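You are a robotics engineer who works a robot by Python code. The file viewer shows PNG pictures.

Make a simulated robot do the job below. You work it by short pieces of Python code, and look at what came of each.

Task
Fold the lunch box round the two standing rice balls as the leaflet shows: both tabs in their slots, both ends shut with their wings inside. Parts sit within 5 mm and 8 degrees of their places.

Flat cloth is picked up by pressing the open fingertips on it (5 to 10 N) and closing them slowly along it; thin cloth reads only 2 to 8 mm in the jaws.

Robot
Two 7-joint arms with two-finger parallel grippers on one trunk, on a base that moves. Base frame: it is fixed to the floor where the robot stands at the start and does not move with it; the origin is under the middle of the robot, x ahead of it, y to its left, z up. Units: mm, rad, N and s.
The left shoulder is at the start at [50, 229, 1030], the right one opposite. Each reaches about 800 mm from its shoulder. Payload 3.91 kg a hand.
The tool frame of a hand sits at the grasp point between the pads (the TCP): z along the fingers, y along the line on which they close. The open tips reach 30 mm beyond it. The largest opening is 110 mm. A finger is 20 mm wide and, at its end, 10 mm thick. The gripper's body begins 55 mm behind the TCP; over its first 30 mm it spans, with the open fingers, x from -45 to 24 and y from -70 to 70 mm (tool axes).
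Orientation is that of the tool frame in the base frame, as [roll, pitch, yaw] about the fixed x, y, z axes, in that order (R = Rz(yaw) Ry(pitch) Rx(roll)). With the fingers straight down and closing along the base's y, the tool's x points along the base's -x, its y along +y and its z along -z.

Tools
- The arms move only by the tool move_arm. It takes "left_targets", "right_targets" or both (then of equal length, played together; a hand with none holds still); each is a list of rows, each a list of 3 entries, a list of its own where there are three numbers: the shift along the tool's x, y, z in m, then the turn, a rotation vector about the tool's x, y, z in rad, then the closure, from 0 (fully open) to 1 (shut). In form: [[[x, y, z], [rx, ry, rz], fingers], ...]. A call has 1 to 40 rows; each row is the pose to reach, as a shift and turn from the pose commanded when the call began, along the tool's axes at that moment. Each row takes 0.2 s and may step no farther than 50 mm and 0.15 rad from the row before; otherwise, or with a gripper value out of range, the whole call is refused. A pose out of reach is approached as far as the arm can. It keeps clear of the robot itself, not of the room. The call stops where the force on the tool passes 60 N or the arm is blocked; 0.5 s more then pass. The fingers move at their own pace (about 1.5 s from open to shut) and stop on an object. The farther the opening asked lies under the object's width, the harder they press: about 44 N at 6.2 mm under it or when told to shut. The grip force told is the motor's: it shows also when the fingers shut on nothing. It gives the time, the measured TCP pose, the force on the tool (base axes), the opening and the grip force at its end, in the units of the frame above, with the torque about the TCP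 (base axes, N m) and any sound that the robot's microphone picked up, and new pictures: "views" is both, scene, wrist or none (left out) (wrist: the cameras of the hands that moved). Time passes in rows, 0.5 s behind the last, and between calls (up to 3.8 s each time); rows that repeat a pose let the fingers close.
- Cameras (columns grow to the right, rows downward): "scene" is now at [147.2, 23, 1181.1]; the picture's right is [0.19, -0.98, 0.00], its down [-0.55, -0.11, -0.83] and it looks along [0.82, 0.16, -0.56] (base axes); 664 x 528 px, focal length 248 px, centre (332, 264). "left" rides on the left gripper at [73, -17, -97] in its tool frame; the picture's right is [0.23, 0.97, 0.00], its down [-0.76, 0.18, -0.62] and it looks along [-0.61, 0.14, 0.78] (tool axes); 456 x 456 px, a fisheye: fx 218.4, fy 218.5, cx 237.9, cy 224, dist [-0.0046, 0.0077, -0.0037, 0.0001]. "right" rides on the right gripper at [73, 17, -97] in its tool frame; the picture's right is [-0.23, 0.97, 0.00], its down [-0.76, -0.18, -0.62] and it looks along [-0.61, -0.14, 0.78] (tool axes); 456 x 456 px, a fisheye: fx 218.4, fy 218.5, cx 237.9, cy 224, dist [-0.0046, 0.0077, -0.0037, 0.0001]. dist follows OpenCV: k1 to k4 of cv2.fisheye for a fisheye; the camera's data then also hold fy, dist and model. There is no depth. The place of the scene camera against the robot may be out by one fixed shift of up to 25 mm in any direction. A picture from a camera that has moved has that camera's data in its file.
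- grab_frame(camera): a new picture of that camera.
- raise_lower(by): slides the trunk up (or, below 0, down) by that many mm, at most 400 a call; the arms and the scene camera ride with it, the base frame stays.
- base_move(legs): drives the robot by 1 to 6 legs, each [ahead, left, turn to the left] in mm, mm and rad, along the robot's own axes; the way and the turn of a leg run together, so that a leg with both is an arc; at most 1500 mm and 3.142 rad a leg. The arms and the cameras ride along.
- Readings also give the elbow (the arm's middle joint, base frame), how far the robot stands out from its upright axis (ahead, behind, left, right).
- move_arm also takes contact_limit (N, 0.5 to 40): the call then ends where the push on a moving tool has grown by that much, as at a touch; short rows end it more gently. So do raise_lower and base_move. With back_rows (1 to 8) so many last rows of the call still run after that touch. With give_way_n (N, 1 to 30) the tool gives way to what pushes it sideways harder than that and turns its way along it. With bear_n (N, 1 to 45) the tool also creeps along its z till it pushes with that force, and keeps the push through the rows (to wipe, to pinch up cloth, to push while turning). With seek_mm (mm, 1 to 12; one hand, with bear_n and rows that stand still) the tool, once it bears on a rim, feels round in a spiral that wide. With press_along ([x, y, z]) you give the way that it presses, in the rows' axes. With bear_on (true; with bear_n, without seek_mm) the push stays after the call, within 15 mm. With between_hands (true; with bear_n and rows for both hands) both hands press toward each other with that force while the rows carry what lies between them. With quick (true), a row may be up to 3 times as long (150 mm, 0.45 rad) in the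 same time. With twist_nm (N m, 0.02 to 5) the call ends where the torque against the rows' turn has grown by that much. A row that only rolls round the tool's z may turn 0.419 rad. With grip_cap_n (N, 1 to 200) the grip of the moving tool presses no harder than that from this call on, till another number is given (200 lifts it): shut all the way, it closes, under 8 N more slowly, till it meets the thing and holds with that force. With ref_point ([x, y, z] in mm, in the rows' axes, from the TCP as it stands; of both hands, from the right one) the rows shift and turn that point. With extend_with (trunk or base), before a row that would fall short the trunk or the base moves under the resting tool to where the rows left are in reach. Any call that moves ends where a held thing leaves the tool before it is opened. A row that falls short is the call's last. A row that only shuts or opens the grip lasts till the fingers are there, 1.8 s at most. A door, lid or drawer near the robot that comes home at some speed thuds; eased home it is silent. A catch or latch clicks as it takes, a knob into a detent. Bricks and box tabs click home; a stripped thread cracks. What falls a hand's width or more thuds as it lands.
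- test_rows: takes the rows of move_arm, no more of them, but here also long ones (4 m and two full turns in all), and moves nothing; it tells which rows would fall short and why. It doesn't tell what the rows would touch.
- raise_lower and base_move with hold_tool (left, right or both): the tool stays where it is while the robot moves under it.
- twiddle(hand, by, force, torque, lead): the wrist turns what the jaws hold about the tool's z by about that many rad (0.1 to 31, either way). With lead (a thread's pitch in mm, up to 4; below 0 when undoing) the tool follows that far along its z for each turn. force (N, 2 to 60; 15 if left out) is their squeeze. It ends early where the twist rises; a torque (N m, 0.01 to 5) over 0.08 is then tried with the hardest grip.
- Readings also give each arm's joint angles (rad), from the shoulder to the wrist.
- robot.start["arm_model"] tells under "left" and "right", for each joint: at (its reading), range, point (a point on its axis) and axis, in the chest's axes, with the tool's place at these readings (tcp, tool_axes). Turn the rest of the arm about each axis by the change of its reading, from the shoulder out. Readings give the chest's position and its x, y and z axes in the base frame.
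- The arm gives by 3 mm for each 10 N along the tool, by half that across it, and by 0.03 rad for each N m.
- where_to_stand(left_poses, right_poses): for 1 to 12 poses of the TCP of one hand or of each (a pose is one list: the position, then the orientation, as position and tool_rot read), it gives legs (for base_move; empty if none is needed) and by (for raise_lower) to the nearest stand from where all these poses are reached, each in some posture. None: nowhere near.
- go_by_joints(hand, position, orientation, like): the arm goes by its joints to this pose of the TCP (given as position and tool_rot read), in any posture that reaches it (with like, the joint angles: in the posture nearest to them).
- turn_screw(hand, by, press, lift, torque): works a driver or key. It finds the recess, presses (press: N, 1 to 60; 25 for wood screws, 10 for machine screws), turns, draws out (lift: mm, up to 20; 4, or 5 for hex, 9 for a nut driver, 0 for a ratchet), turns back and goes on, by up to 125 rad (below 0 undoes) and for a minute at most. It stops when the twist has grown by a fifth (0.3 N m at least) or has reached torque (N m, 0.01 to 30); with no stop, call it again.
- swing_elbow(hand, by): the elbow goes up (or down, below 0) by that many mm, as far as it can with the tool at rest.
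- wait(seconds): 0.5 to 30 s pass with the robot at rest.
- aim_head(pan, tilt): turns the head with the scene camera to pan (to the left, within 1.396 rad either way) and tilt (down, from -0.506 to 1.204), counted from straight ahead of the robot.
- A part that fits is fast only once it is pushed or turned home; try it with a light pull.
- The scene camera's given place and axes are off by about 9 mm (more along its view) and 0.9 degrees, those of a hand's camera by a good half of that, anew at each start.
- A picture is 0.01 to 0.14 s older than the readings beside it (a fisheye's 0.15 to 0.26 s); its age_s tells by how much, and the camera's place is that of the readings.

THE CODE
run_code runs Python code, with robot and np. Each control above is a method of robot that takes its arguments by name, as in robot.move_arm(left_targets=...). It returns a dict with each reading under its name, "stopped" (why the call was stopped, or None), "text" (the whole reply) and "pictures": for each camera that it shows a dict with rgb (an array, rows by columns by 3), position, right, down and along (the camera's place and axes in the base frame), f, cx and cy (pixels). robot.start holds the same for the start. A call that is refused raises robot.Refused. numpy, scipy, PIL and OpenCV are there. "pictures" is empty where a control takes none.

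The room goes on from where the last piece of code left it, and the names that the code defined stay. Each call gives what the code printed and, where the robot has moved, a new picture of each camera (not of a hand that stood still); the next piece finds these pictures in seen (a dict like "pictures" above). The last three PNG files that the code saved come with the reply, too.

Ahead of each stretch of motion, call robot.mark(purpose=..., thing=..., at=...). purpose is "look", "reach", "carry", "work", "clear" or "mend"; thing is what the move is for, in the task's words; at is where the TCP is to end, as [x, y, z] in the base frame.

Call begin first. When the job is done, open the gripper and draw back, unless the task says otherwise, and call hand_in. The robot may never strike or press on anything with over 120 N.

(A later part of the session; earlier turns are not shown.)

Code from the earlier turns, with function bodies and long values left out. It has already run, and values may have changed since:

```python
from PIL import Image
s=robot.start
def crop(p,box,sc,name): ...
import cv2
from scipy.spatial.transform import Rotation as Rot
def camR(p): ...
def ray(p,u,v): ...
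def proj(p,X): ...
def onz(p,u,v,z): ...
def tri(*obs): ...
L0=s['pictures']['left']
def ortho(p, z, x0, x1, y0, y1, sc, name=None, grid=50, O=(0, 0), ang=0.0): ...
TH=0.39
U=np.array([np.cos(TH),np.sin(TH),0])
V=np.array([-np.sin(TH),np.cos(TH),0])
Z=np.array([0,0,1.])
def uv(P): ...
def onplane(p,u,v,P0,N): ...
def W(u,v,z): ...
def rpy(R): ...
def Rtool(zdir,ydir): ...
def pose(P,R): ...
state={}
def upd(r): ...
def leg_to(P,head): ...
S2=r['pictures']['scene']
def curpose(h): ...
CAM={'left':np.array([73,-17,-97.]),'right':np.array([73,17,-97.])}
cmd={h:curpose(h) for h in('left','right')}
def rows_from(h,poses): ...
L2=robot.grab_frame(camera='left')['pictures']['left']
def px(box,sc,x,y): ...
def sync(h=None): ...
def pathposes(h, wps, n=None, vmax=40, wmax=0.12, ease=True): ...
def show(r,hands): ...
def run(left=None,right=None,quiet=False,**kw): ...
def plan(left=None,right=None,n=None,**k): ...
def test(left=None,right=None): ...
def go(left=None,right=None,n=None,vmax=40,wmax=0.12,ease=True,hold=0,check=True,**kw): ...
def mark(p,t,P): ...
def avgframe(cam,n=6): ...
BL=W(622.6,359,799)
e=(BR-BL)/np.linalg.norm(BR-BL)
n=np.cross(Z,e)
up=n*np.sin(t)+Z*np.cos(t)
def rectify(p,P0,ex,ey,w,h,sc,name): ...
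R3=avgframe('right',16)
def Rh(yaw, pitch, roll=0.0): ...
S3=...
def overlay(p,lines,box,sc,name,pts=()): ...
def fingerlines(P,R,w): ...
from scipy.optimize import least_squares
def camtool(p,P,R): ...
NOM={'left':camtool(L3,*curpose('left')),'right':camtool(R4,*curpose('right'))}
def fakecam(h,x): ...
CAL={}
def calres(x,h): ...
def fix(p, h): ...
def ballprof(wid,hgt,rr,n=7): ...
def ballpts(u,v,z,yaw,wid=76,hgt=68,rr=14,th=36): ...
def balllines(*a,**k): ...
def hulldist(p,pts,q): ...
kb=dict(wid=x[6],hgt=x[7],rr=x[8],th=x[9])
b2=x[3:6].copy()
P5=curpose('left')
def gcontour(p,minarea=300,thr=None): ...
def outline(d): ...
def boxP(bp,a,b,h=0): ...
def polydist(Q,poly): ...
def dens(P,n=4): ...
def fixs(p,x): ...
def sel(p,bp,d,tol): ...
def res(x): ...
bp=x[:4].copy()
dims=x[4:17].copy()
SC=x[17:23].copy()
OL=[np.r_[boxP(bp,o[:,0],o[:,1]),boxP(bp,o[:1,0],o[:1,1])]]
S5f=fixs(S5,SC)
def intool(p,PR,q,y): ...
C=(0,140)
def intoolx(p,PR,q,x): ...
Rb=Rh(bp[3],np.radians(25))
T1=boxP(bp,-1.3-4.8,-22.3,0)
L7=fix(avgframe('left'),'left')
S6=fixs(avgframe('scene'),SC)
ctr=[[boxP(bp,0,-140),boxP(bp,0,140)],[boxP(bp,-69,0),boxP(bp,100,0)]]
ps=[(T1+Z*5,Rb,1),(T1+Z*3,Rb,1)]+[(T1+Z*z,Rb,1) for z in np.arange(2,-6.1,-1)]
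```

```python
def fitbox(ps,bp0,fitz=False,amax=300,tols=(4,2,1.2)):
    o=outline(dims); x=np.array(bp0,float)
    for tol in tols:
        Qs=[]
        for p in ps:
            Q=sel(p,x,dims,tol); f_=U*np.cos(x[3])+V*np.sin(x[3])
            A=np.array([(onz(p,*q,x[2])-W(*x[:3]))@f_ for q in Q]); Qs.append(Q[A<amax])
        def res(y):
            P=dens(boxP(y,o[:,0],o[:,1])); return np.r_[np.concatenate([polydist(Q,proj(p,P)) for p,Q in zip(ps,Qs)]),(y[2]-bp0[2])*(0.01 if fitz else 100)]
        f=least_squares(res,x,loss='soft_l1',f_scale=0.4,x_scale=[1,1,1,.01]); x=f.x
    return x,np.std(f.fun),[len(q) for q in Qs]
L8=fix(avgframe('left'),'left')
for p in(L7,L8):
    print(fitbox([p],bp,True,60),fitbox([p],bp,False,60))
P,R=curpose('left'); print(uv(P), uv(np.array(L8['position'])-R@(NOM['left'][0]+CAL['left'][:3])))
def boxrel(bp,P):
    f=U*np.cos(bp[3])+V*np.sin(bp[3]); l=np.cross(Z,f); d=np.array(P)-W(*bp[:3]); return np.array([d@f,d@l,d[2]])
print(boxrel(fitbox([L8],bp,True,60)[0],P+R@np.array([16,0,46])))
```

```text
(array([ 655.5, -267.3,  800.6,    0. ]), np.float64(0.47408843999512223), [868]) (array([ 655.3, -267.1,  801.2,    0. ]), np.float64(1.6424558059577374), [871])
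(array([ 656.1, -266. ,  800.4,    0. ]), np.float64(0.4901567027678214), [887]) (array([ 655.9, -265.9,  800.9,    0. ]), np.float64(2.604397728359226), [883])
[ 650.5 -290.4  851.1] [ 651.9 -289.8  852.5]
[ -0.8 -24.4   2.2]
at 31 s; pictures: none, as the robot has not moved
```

```python
sync('left'); P,R=cmd['left']
Pc=W(234+310,-263+190,1030); Rc=Rh(np.radians(25),np.radians(25))
mark('clear','rice ball',Pc)
r=run(left=[(P,R,0.5)],quiet=True)
L9=fix(avgframe('left'),'left')
r=go(left=[(P+Z*60-U*8,R,0.5),(Pc,Rc,0.45)])
S7=fixs(avgframe('scene'),SC); L10=fix(avgframe('left'),'left')
q=uv(boxP(bp,-0.5,-23.5))
overlay(S7,OL+ctr+balllines(q[0],q[1],801,bp[3],**kb),(240,170,425,315),7,'a.png')
overlay(L10,OL+ctr+balllines(q[0],q[1],801,bp[3],**kb),(20,70,200,230),7,'b.png')
print('table corner',uv(onz(fix(L2,'left'),398,127.5,800)))
for Sx,q in((S2,(187,250)),(S3,(160,277))):
    o,d=ray(fixs(Sx,SC),*q); print('wall', [uv(o+d*(u_-o@U)/(d@U)) for u_ in(1135,1150)], uv(onz(fixs(Sx,SC),*q,800)))
```

```text
left uvz [ 543.7  -75.5 1029.5] cmd [ 544.  -73. 1030.] rot err 0.5 F [ 0.1  0.1 -0.3] w 60.1 grip 0.0 q [2.286, 0.874, -1.534, 2.386, 1.899, -1.789, 1.916] elbow [ 449.2  189.1 1170.3]
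stopped: None ["left joints allow a turn about the tool's z of: [4.887, -1.047]"] chest z 1030.0
table corner [510.8 770.1 800. ]
wall [array([1135. ,  832.1,  766.3]), array([1150. ,  841.1,  758.6])] [1069.6  792.8  800. ]
wall [array([1135. ,  825.6,  758.5]), array([1150. ,  836.6,  748.8])] [1070.4  778.2  800. ]
at 34 s; pictures: scene, left, a.png, b.png
```

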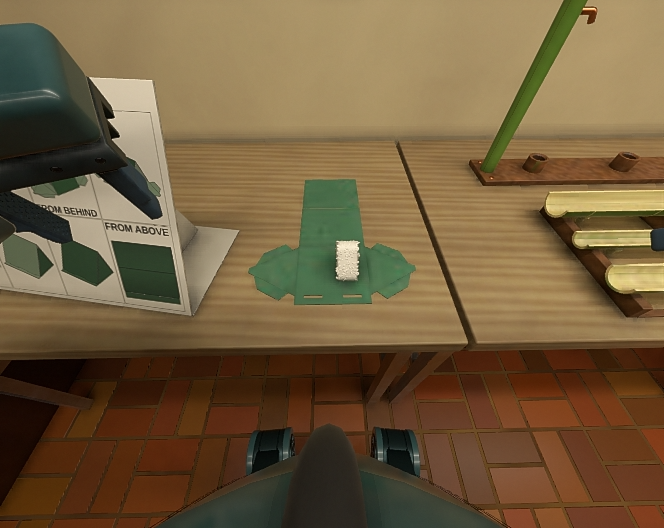

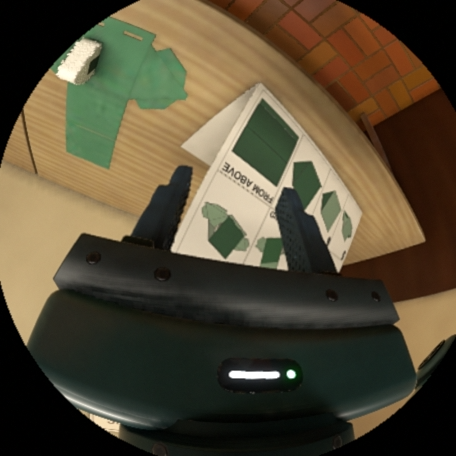

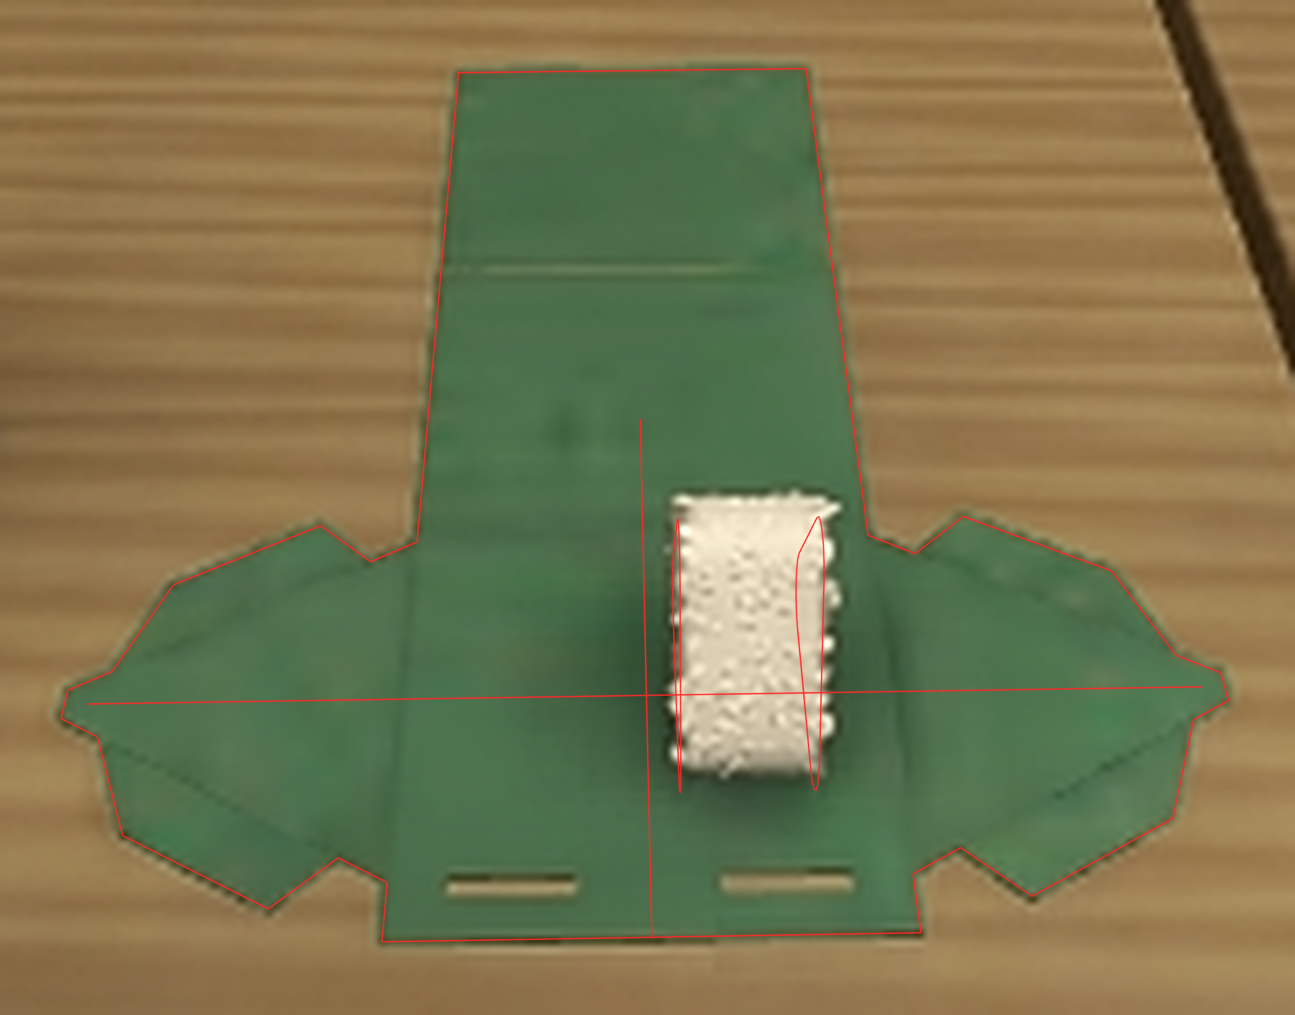

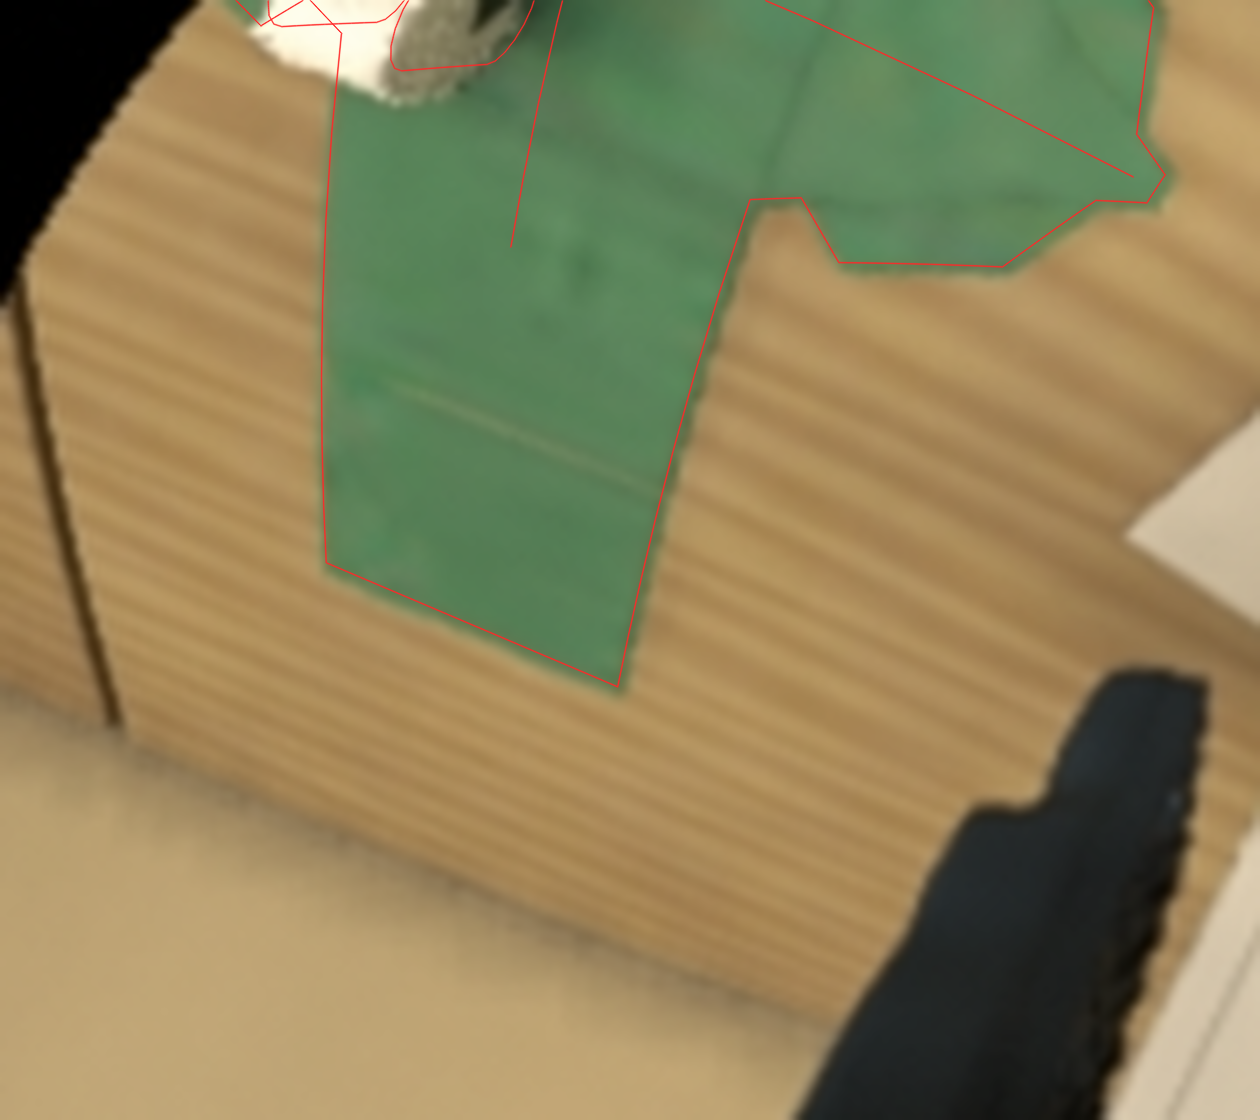

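```python
R6=fix(avgframe('right',10),'right')
Ls=OL+ctr+balllines(q[0],q[1],801,bp[3],**kb) if False else None
q=uv(boxP(bp,-0.5,-23.5)); Ls=OL+ctr+balllines(q[0],q[1],801,bp[3],**kb)
overlay(L10,Ls,(45,10,165,120),9,'a.png');overlay(R6,Ls,(365,55,456,145),11,'b.png');overlay(L9,Ls,(150,40,350,260),5,'c.png');
```

```text
at 34 s; pictures: a.png, b.png, c.png
```

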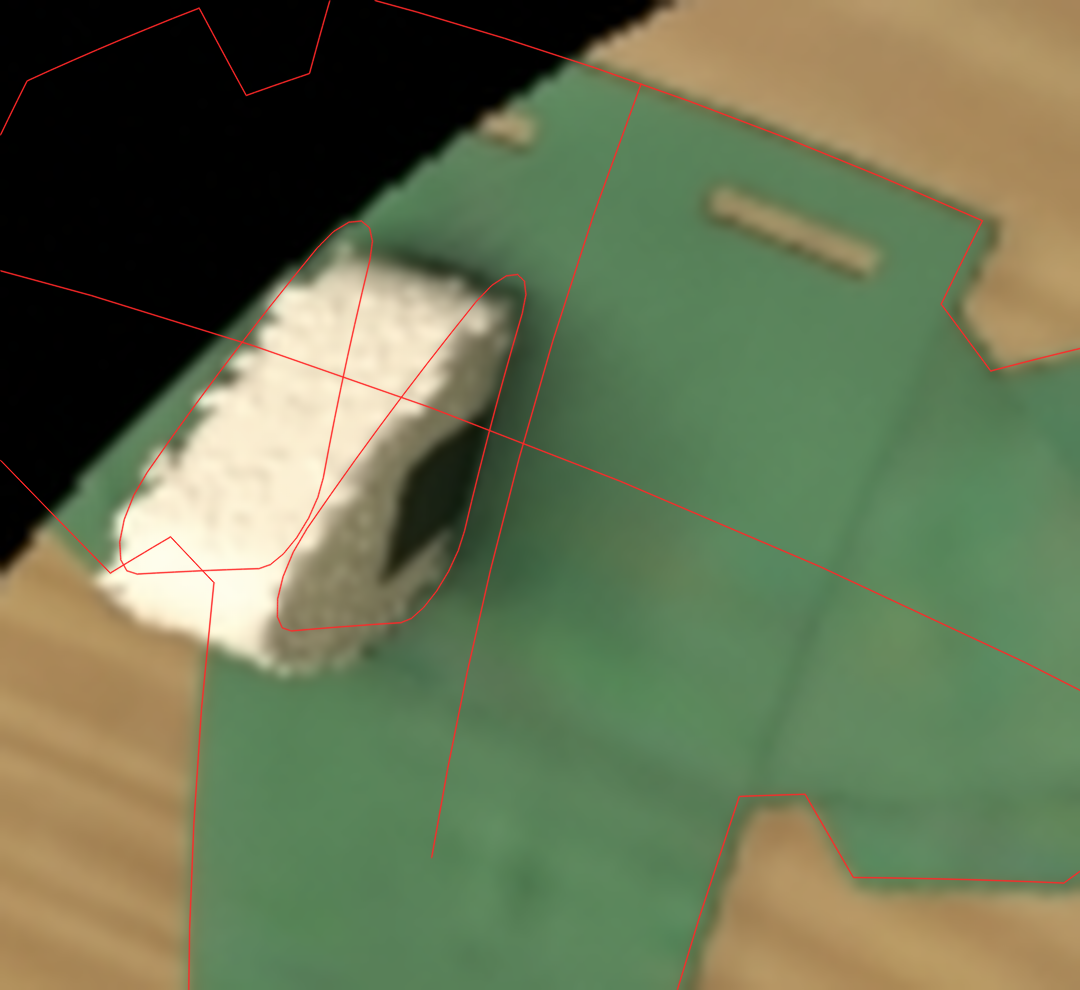

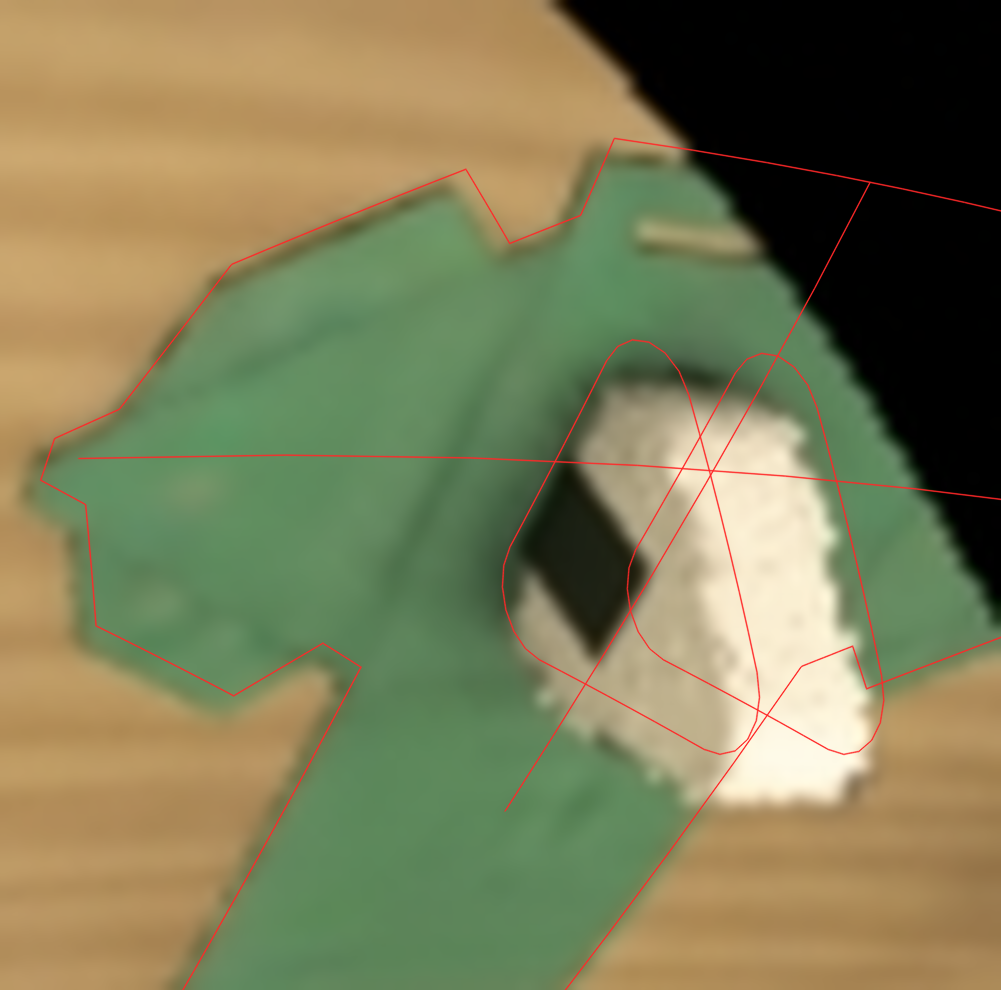

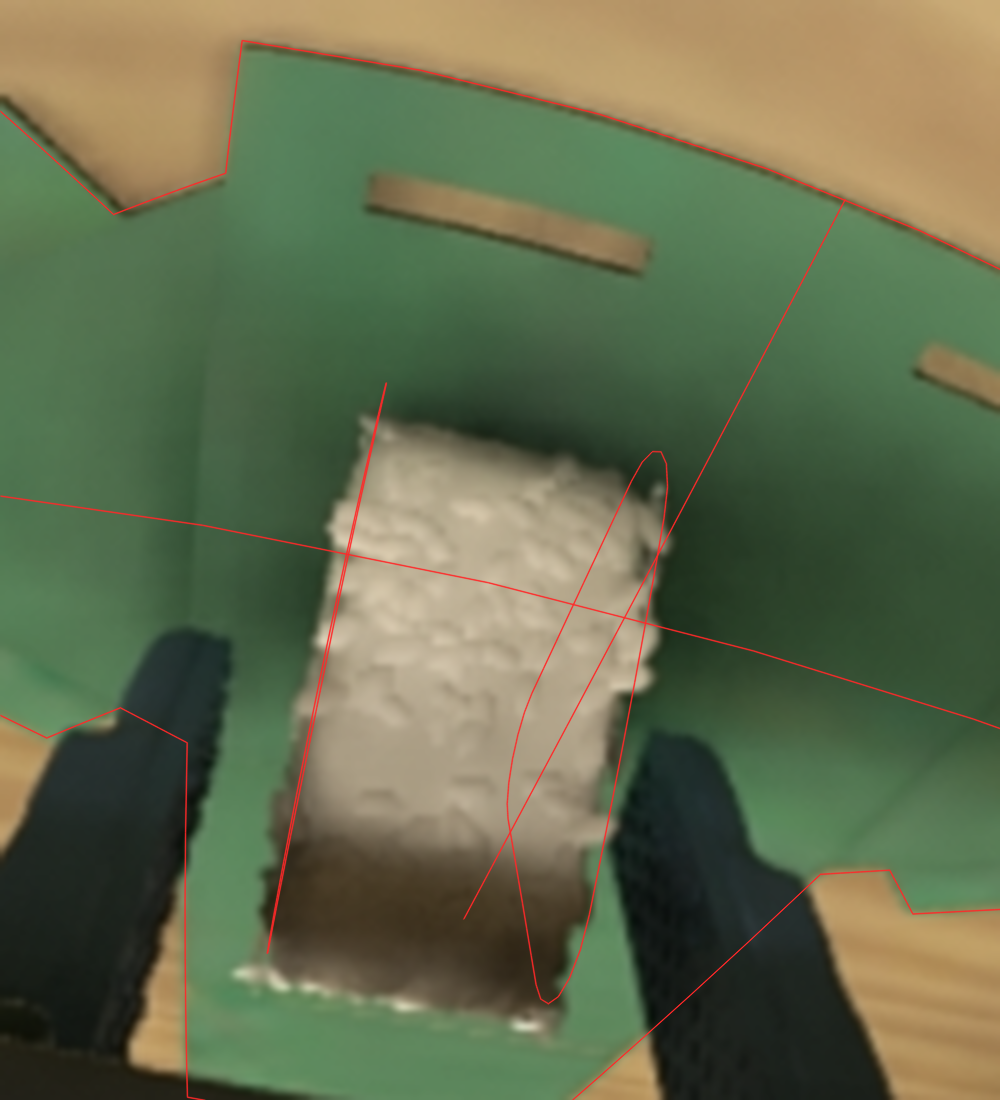

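```python
def alignto(p,bp,amax=300):
    # turn the camera slightly so that the blank fits bp
    o=outline(dims); P=dens(boxP(bp,o[:,0],o[:,1])); x=np.zeros(6)
    for tol in(3.5,2,1.2):
        q=fixs(p,x); Q=sel(q,bp,dims,tol); Q=Q[np.array([boxrel(bp,onz(q,*a,bp[2]))[0] for a in Q])<amax]
        f=least_squares(lambda y:np.r_[polydist(Q,proj(fixs(p,y),P))*0.3,y[:3]/1.0,y[3:]/0.005],x,loss='soft_l1',f_scale=0.3,x_scale=[1,1,1,.004,.004,.004]); x=f.x
    return fixs(p,x)
bp[2]=801.0
L9a,L10a,R6a,S7a=[alignto(p,bp) for p in(L9,L10,R6,S7)]
lb=np.cross(Z,U*np.cos(bp[3])+V*np.sin(bp[3]))
for q in [(575,455),(520,555),(597,660),(648,572)]: print('R',boxrel(bp,onplane(R6a,*px((365,55),11,*q),boxP(bp,0,-24-17),lb)))
for q in [(487,420),(452,527),(384,587),(404,475)]: print('L',boxrel(bp,onplane(L10a,*px((45,10),9,*q),boxP(bp,0,-24+17),lb)))
ob=[(L9a,[px((150,40),5,*a) for a in [(385,423),(470,440),(600,470),(640,560),(610,720),(585,880),(558,990),(480,1012),(330,988),(272,920),(300,740),(335,570)]]),
(L10a,[px((45,10),9,*a) for a in [(370,257),(440,277),(500,305),(445,560),(415,610),(350,660),(290,673),(200,645),(125,608),(120,530),(190,440),(260,330),(320,268)]]),
(R6a,[px((365,55),11,*a) for a in [(640,383),(740,392),(797,430),(830,530),(855,680),(868,750),(835,800),(760,802),(700,798),(630,755),(545,690),(515,620),(595,410)]]),
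(S7a,[px((240,170),7,*a) for a in [(700,497),(780,495),(828,600),(822,700),(790,773),(700,772),(678,650),(680,540)]])]
def ballprof(wid,hgt,rr,n=7,bul=0):
    cs=[(wid/2-rr,rr),(0,hgt-rr),(-wid/2+rr,rr)]
    a=np.arctan2(wid/2-rr,hgt-2*rr); out=[]
    for c,(a0,a1) in zip(cs,[(-np.pi/2,a),(a,np.pi-a),(np.pi-a,1.5*np.pi)]):
        for t in np.linspace(a0,a1,n): out.append((c[0]+rr*np.cos(t),c[1]+rr*np.sin(t)))
    return np.array(out)
def res(x):
    q=uv(boxP(bp,x[0],x[1])); k=dict(wid=x[3],hgt=x[4],rr=x[5],th=x[6]); r=[]
    for p,Q in ob: r+=list(hulldist(p,ballpts(q[0],q[1],801,x[2]+bp[3],**k),Q))
    return np.array(r)
st=np.array([.3,.3,.01,.3,.3,.3,.3])
f=least_squares(res,[3,-24,0,68,62,14,33],x_scale=st,jac=lambda x:np.array([(res(x+d)-res(x-d))/(2*d.sum()) for d in np.diag(st)]).T)
x=f.x; print(x,np.degrees(x[2]),np.std(f.fun)); kb=dict(wid=x[3],hgt=x[4],rr=x[5],th=x[6]); ball1=x[:3].copy()
q=uv(boxP(bp,x[0],x[1])); Ls=OL+ctr+balllines(q[0],q[1],801,bp[3]+x[2],**kb)
overlay(L10a,Ls,(45,10,165,120),9,'a.png');overlay(R6a,Ls,(365,55,456,145),11,'b.png');
```

```text
R [ -9.5 -41.    4. ]
R [ 15.8 -41.    3.6]
R [ 14.3 -41.   28.5]
R [ -7.5 -41.   28.2]
L [-5.8 -7.   5.2]
L [14.7 -7.   8.4]
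L [15.2 -7.  29. ]
L [-7.9 -7.  30. ]
[  1.8 -24.7   0.   66.8  62.   15.1  31.2] 1.1569719260530116 0.6873601731881436
at 34 s; pictures: a.png, b.png
```

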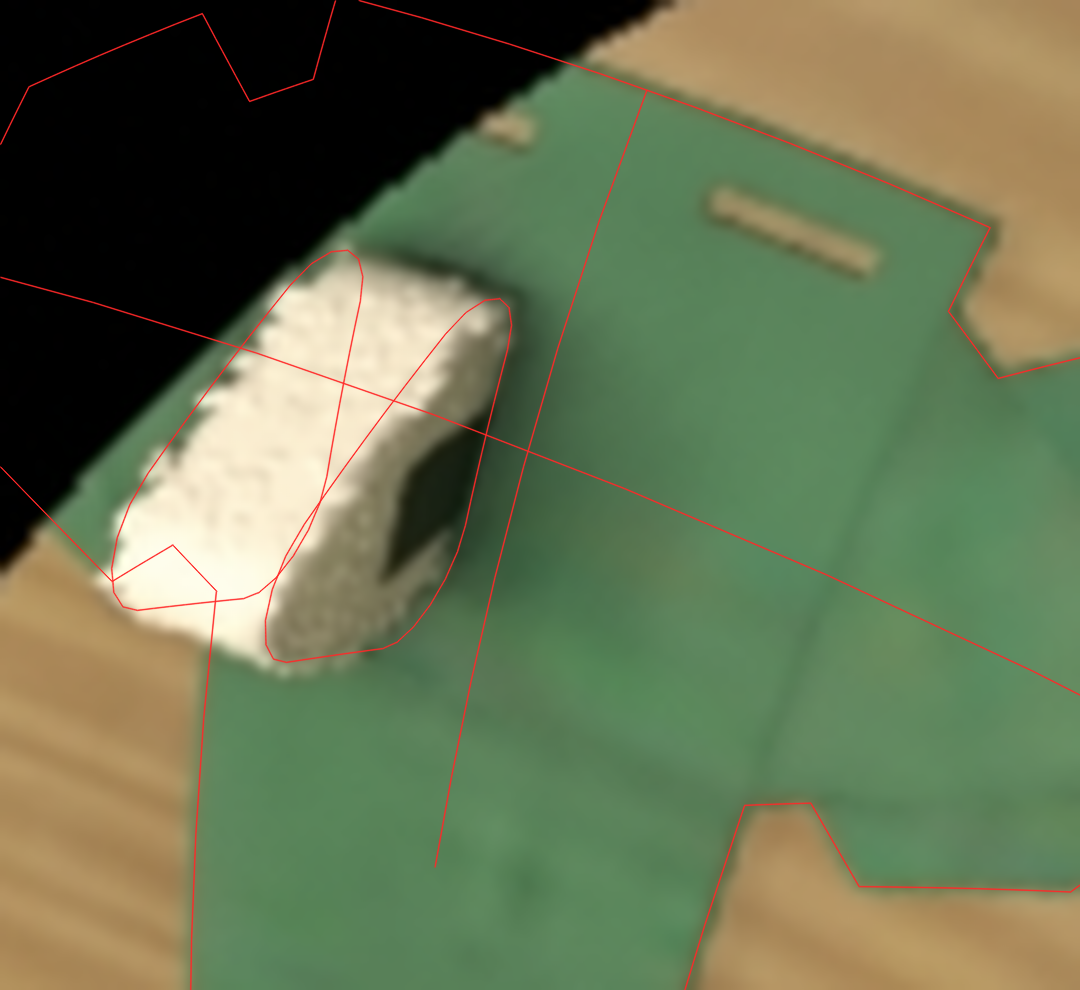

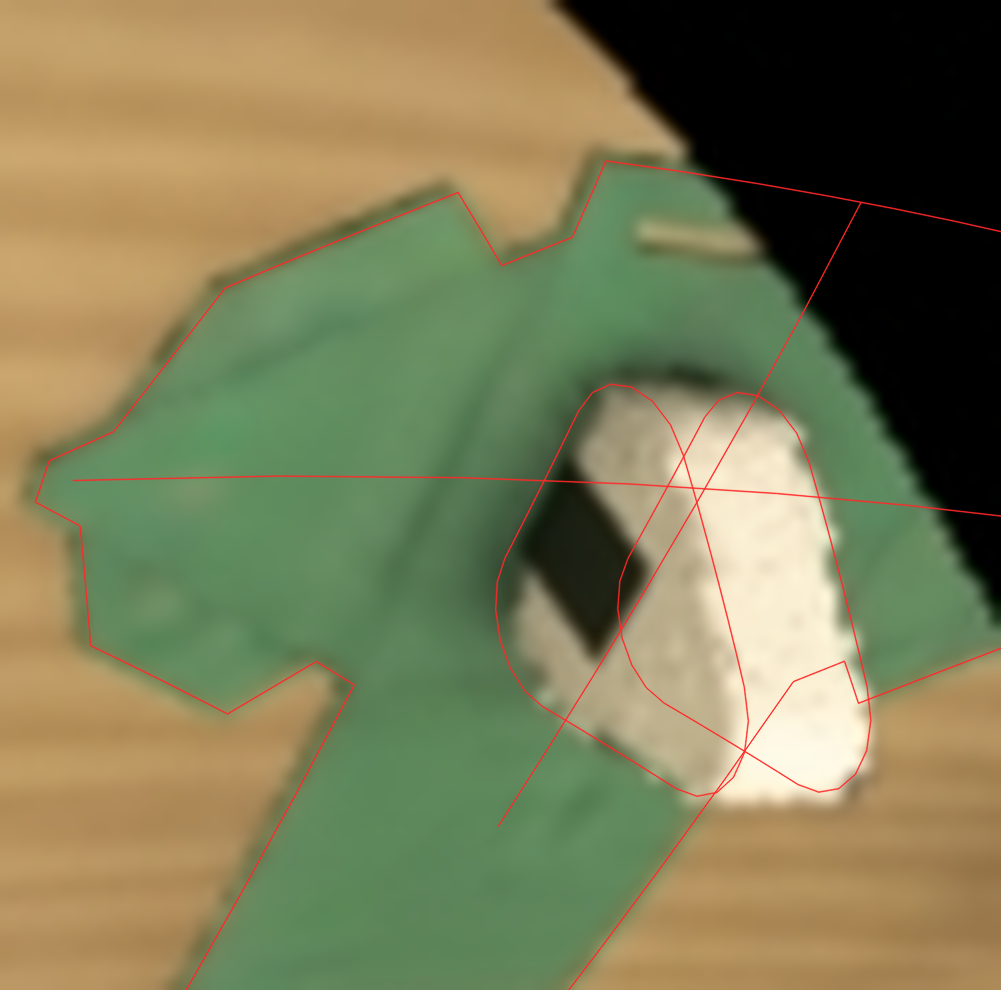

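```python
R3f=fix(R3,'right')
def leafcrop(x0,y0,w,h,sc): return rectify(R3f,BL+e*x0+up*y0,e,up,w,h,sc,None)
im2=rectify(R3,BL+e*108+up*158,e,up,98,62,14,None)
dd=dims.copy(); dd[0]=61.7; dd[1]=69.5
o=outline(dd)
# hand-picked corners: (a,b)->pixel
pr=[((-69.5,61.7),(200,600)),((-69.5,-61.7),(572,738)),((277,61.7),(928,44)),((277,-61.7),(1303,184)),((54.5,-61.7),(838,540)),
    ((-60.5,-88.4),(660,750)),((-39.8,-125.3),(825,765)),((60.5,-88.4),(925,556)),((39.8,-125.3),(997,640)),((-60.5,88.4),(145,556)),((-39.8,125.3),(75,482)),((39.8,125.3),(240,346)),((0,146.6),(92,393)),((0,-146.6),(974,722)),((-54.5,31.5),(320,610)),((-54.5,-31.5),(514,680))]
A=np.array([[a,b,1] for (a,b),_ in pr]);Y=np.array([q for _,q in pr],float)
M=np.linalg.lstsq(A,Y,rcond=None)[0]; print(np.round(M,3).tolist(),(A@M-Y).T)
# vertical scale from orthographic constraint
sc_=np.hypot(M[0,0],M[1,0]); sv=np.sqrt(sc_**2-M[0,1]**2-M[1,1]**2); print(sc_,sv)
def draw2(im,P,col):
    cv2.polylines(im,[np.round(P*16).astype(np.int32)],True,col,1,cv2.LINE_AA,4)
def render(a0,sp,hz,th=32):
    im=im2.copy(); draw2(im,np.c_[o,np.ones(len(o))]@M,(255,0,0))
    prf=ballprof(kb['wid'],kb['hgt'],kb['rr'])
    for b in(sp/2,-sp/2):
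        for sg in(-1,1):
            P=np.c_[prf[:,0]+a0,np.full(len(prf),b+sg*th/2),np.ones(len(prf))]@M; P[:,1]-=(prf[:,1]+hz)*sv; draw2(im,P,(0,80,255))
        c=np.array([a0,b,1])@M; cv2.line(im,(int(c[0]),int(c[1])),(int(c[0]),int(c[1]-200)),(255,255,0),1)
    return im
Image.fromarray(render(0,43.5,37)).save('a.png')
red=(im2[...,0].astype(int)-im2[...,1]>60); 
n_,lab,st_,cen=cv2.connectedComponentsWithStats(red.astype(np.uint8)); print(cen[1:],st_[1:,4])
cc=cen[1:][st_[1:,4]>500]; print('spacing',abs(cc[0,0]-cc[1,0])/abs(M[1,0]),'a0',(cc[:,0].mean()-M[2,0])/M[0,0])
```

```text
[[2.108, -1.603], [-3.002, -1.13], [532.806, 557.328]] [[ 1.1 -0.5  3.7 -0.9 -5.1 10.6 -0.   0.7 -4.2 -5.1 -2.2  0.6  0.8 -1.1  3.3 -1.6]
 [-1.   0.5 -0.4 -1.  -0.3  4.2 -2.3  4.3 -4.9 -1.6 -2.5  5.9 -1.4  1.  -0.9  0.3]]
3.668206427763912 3.0998048902071482
[[458.9 408.1]
 [591.6 456.5]] [4712 4942]
spacing 44.21316791006552 a0 -3.5924237224559925
at 34 s; pictures: a.png
```

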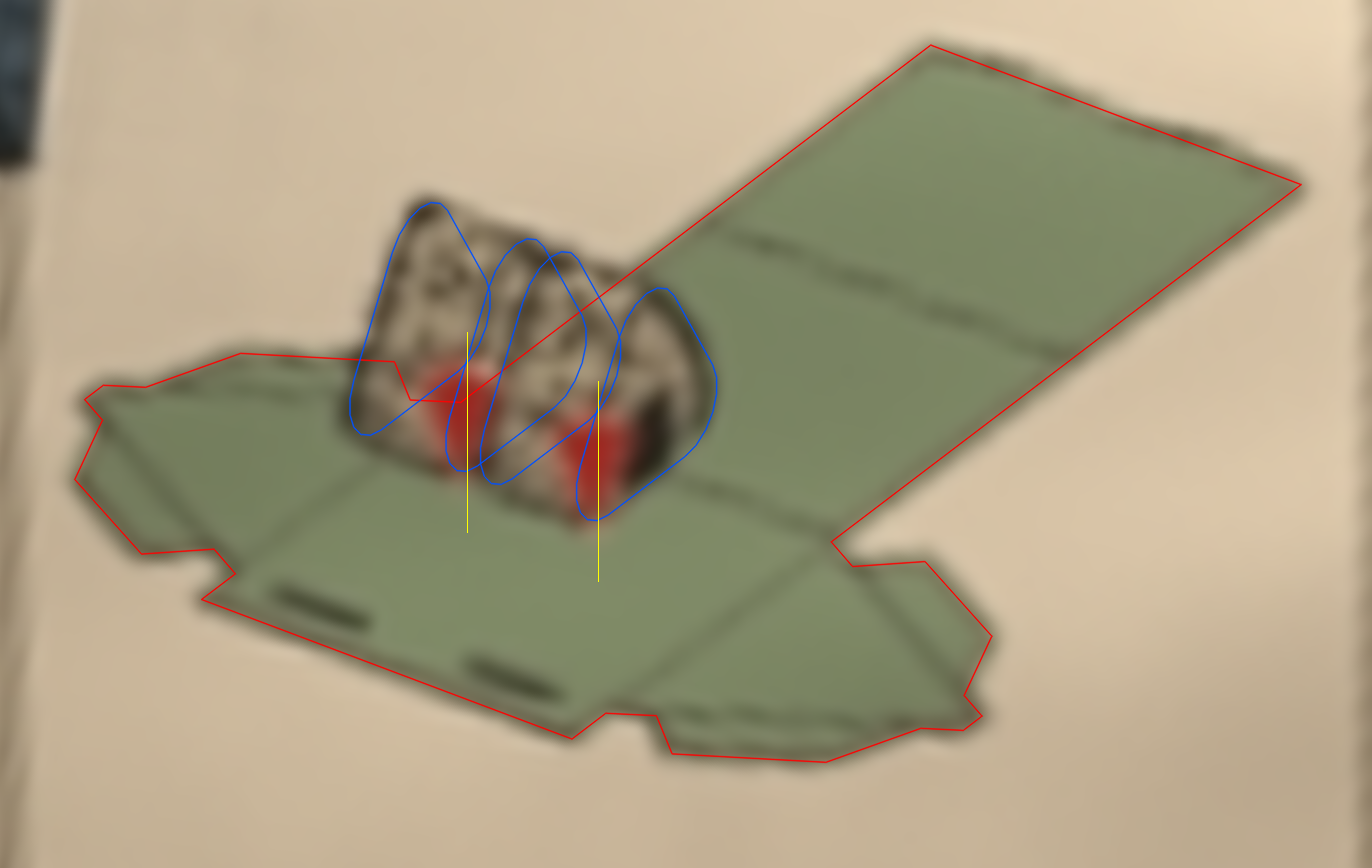

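```python
y2=b2[2]; f2=U*np.cos(y2)+V*np.sin(y2); l2=np.cross(Z,f2)
Rg=Rh(y2,np.radians(20)); Pg=W(b2[0],b2[1],802+31)+f2*4-Rg[:,2]*30
mark('reach','second rice ball',Pg)
r=upd(robot.base_move(legs=[leg_to(W(285,305,0),TH-0.3)])); sync(); show(r,['left','right'])
print(uv(np.r_[state['robot x, y, heading'][:2],0]),state['robot x, y, heading'],state['stands out'])
wp=[(W(830,470,990),Rh(np.radians(35),np.radians(22)),0.45),(Pg-Rg[:,2]*55,Rg,0.45)]
l,_=plan(left=wp+[(Pg,Rg,0.45)]); print(len(l),test(l))
```

```text
left uvz [ 640.7  391.7 1030. ] cmd [ 640.7  391.7 1030. ] rot err 0.0 F [0.3 0.2 0.1] w 60.1 grip 0.0 q [2.285, 0.874, -1.534, 2.386, 1.899, -1.789, 1.918] elbow [ 628.8  673.3 1170.3]
right uvz [ 461.5 -138.7 1000.1] cmd [ 461.5 -138.7 1000.1] rot err 0.0 F [ 0.4 -0.3  0.3] w 109.9 grip 0.1 q [1.871, 1.873, -1.199, 2.487, -1.463, 1.548, -2.496] elbow [ 108.7 -194.  1011.6]
stopped: None [] chest z 1029.7
[290.5 304.6   0. ] [152.9, 392.2, 0.077] [344.0, 295.0, 513.0, 597.0]
13 every row is in reach
at 40 s; pictures: scene, right, left
```

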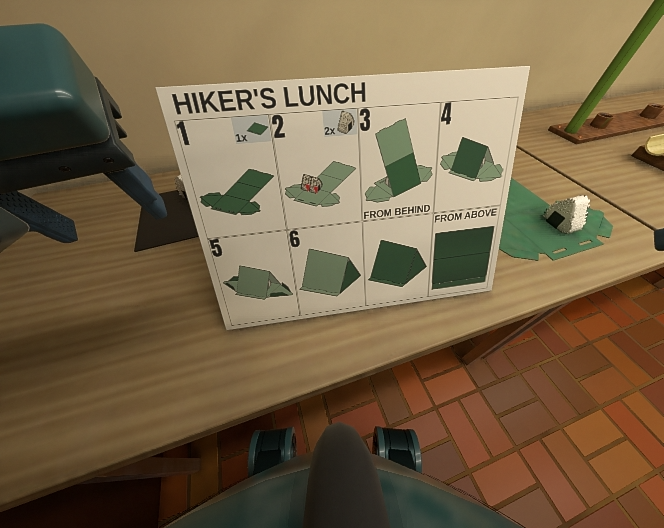

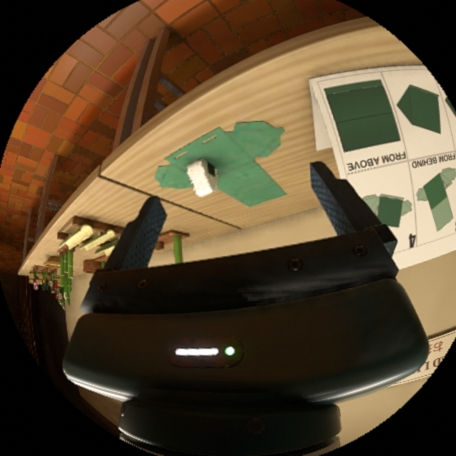

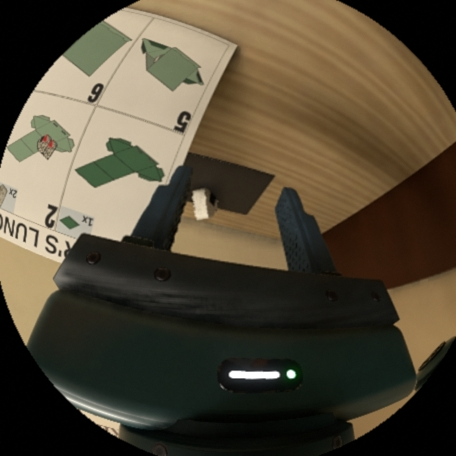

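```python
def boxpts(x,y,z,n=(3,5,3)):
    return np.array([[a,b,c] for a in np.linspace(*x,n[0]) for b in np.linspace(*y,n[1]) for c in np.linspace(*z,n[2])])
def handpts(h,w):
    sg=-1 if h=='left' else 1
    P=[boxpts((-10,10),(s_*w/2,s_*(w/2+10)),(0,30),(2,2,3)) for s_ in(-1,1)]+[boxpts((-10,10),(s_*w/2,s_*(w/2+15)),(-55,0),(2,2,4)) for s_ in(-1,1)]
    P+=[boxpts((-45,24),(-70,70),(-85,-55),(4,7,2)),boxpts((-48,32),(-72,72),(-125,-85),(4,7,2))]
    a=np.linspace(0,2*np.pi,12,endpoint=False)
    P+=[np.c_[r*np.cos(a),r*np.sin(a),np.full(12,z)] for z,r in((-140,45),(-165,50),(-190,60),(-215,55),(-240,35))]
    t,M=NOM[h]; P+=[CAM[h]+boxpts((-20,20),(-20,20),(-32,3),(3,3,2))@M]
    return np.concatenate(P)
def leafdist(P):
    d=P-BL; a=d@n; b=d@e; z=P[:,2]-799
    tri_=np.array([[0,0],[195,0],[149,257]]); s2=-polydist(np.c_[a,z],tri_)
    inside=np.array([cv2.pointPolygonTest(tri_.astype(np.float32),(float(x),float(y)),False)>0 for x,y in zip(a,z)])
    s2=np.where(inside,-np.abs(s2),np.abs(s2)); sb=np.maximum(-b,b-420)
    return np.where((s2>0)&(sb>0),np.hypot(s2,sb),np.maximum(s2,sb))
def clear(h,ps):
    return np.array([leafdist(P+handpts(h,110*(1-c))@R.T).min() for P,R,c in ps])
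wp=[(W(700,480,1010),Rh(np.radians(15),np.radians(23)),0.45),(W(860,490,970),Rh(np.radians(32),np.radians(21)),0.45),(Pg-Rg[:,2]*55,Rg,0.45)]
l,_=plan(left=wp); print(clear('left',l),clear('left',[(Pg,Rg,.45)]),test(l))
```

```text
[62.7 69.3 84.3 90.1 84.8 75.5 68.9 43.1 36.6 36.2 48.9 69.9 85.5] [87.] every row is in reach
at 40 s; pictures: scene
```

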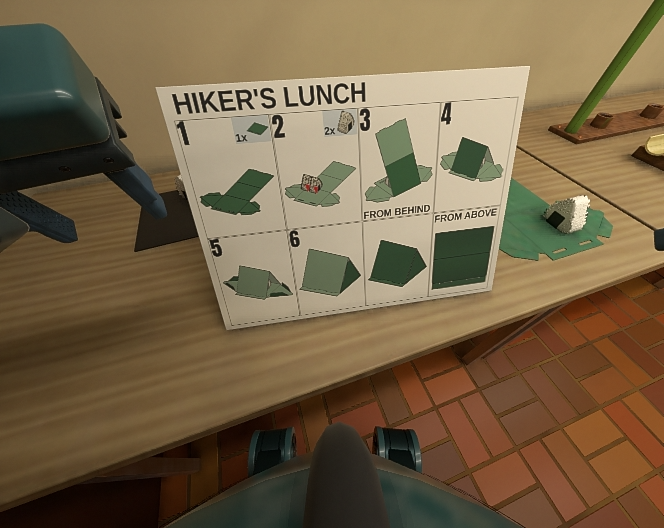

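```python
wp[1]=(W(865,500,970),Rh(np.radians(32),np.radians(21)),0.45)
mark('reach','second rice ball',Pg)
r=go(left=wp)
L11=fix(avgframe('left'),'left')
overlay(L11,balllines(b2[0],b2[1],803,b2[2],**kb),(140,90,340,270),6,'a.png');
```

```text
left uvz [958.4 394.9 913.1] cmd [958.7 394.8 912.9] rot err 0.2 F [-0.3  0.1  0.3] w 60.1 grip 0.1 q [1.796, 0.548, -1.782, 1.141, 1.436, -1.609, 1.689] elbow [ 706.4  563.6 1087.2]
stopped: None ["left joints allow a turn about the tool's z of: [4.538, -1.222]"] chest z 1030.9
at 43 s; pictures: scene, left, a.png
```

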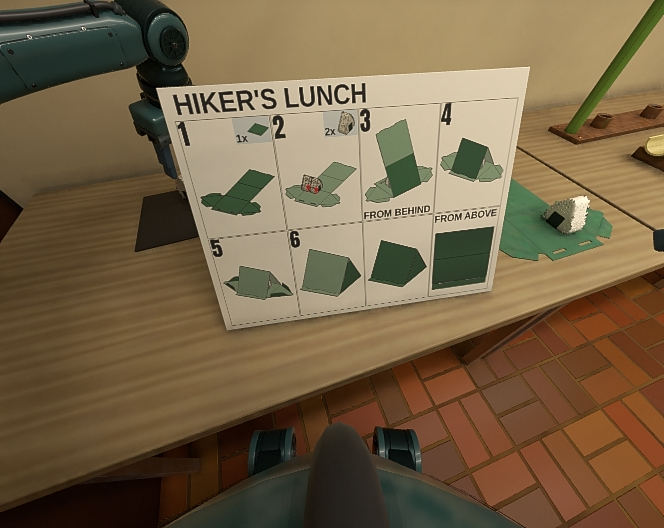

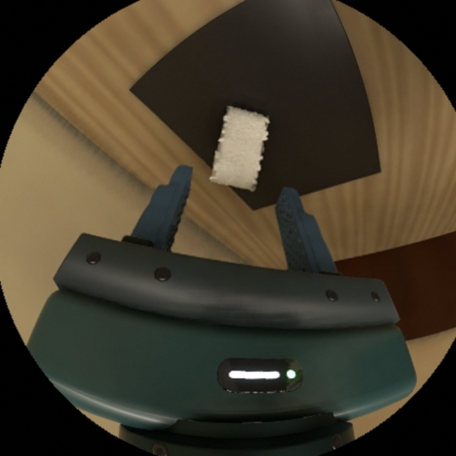

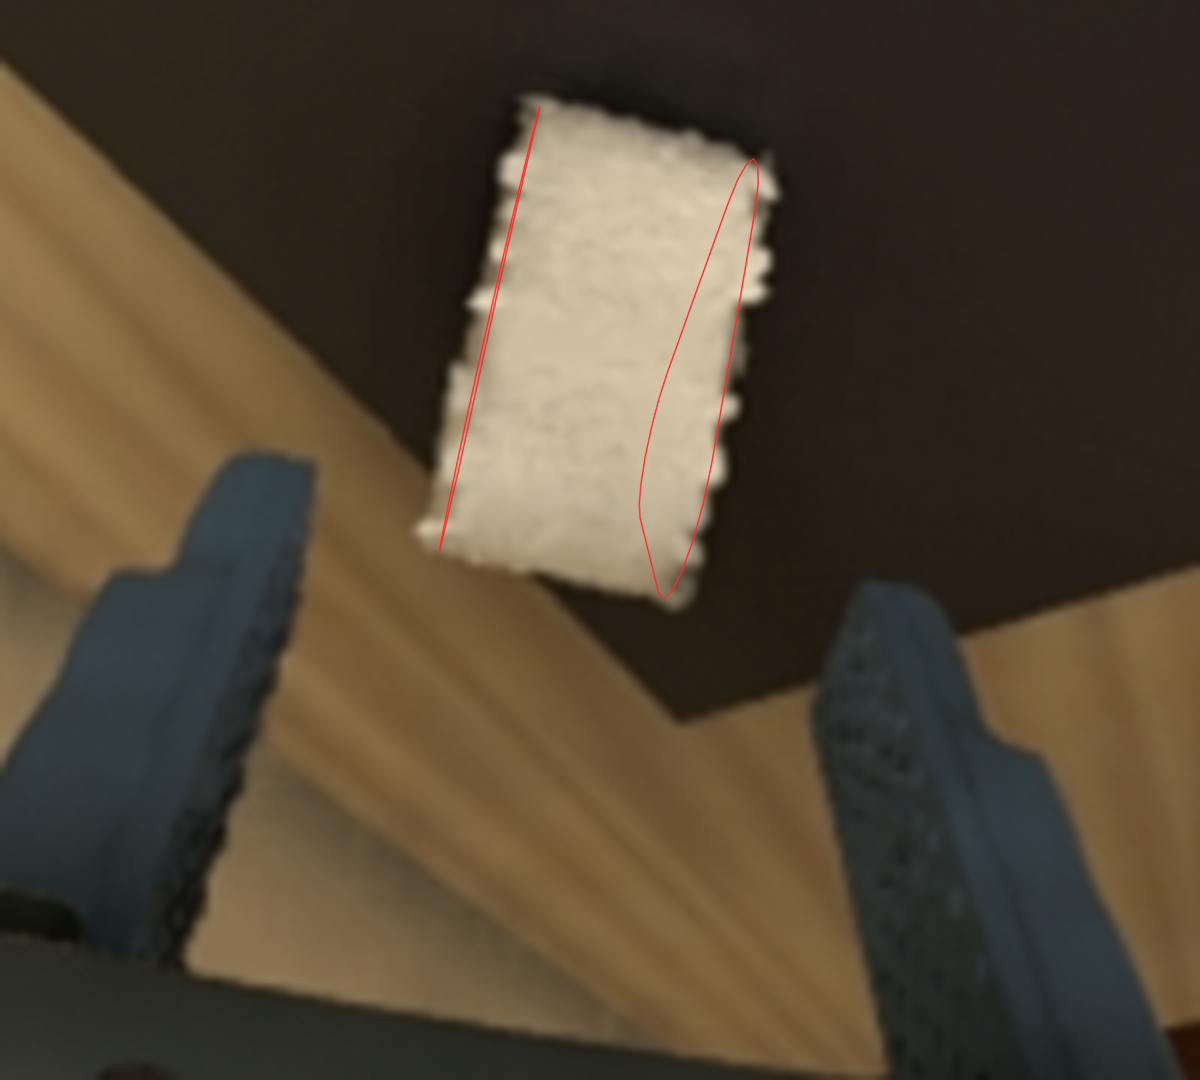

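```python
sync('left')
Cb2=W(b2[0],b2[1],803)-l2*0.3
Pg=Cb2-f2*6; Pg[2]=869.5
mark('reach','second rice ball',Pg)
l,_=plan(left=[(Pg,Rg,0.55)],vmax=20)
r=run(left=l+[(Pg,Rg,0.55),(Pg,Rg,1.0)],grip_cap_n=10)
L12=fix(avgframe('left'),'left'); G2=curpose('left')
overlay(L12,balllines(b2[0],b2[1],803,b2[2],**kb),(140,90,340,270),6,'a.png');
```

```text
left uvz [972.  407.9 868.3] cmd [972.  408.5 869.5] rot err 0.2 F [ 0.1 -0.   0.6] w 33.7 grip 12.8 q [1.712, 0.56, -1.787, 1.096, 1.393, -1.527, 1.66] elbow [ 708.8  566.  1066.1]
stopped: None ["left joints allow a turn about the tool's z of: [4.538, -1.396]"] chest z 1030.9
at 46 s; pictures: scene, left, a.png
```

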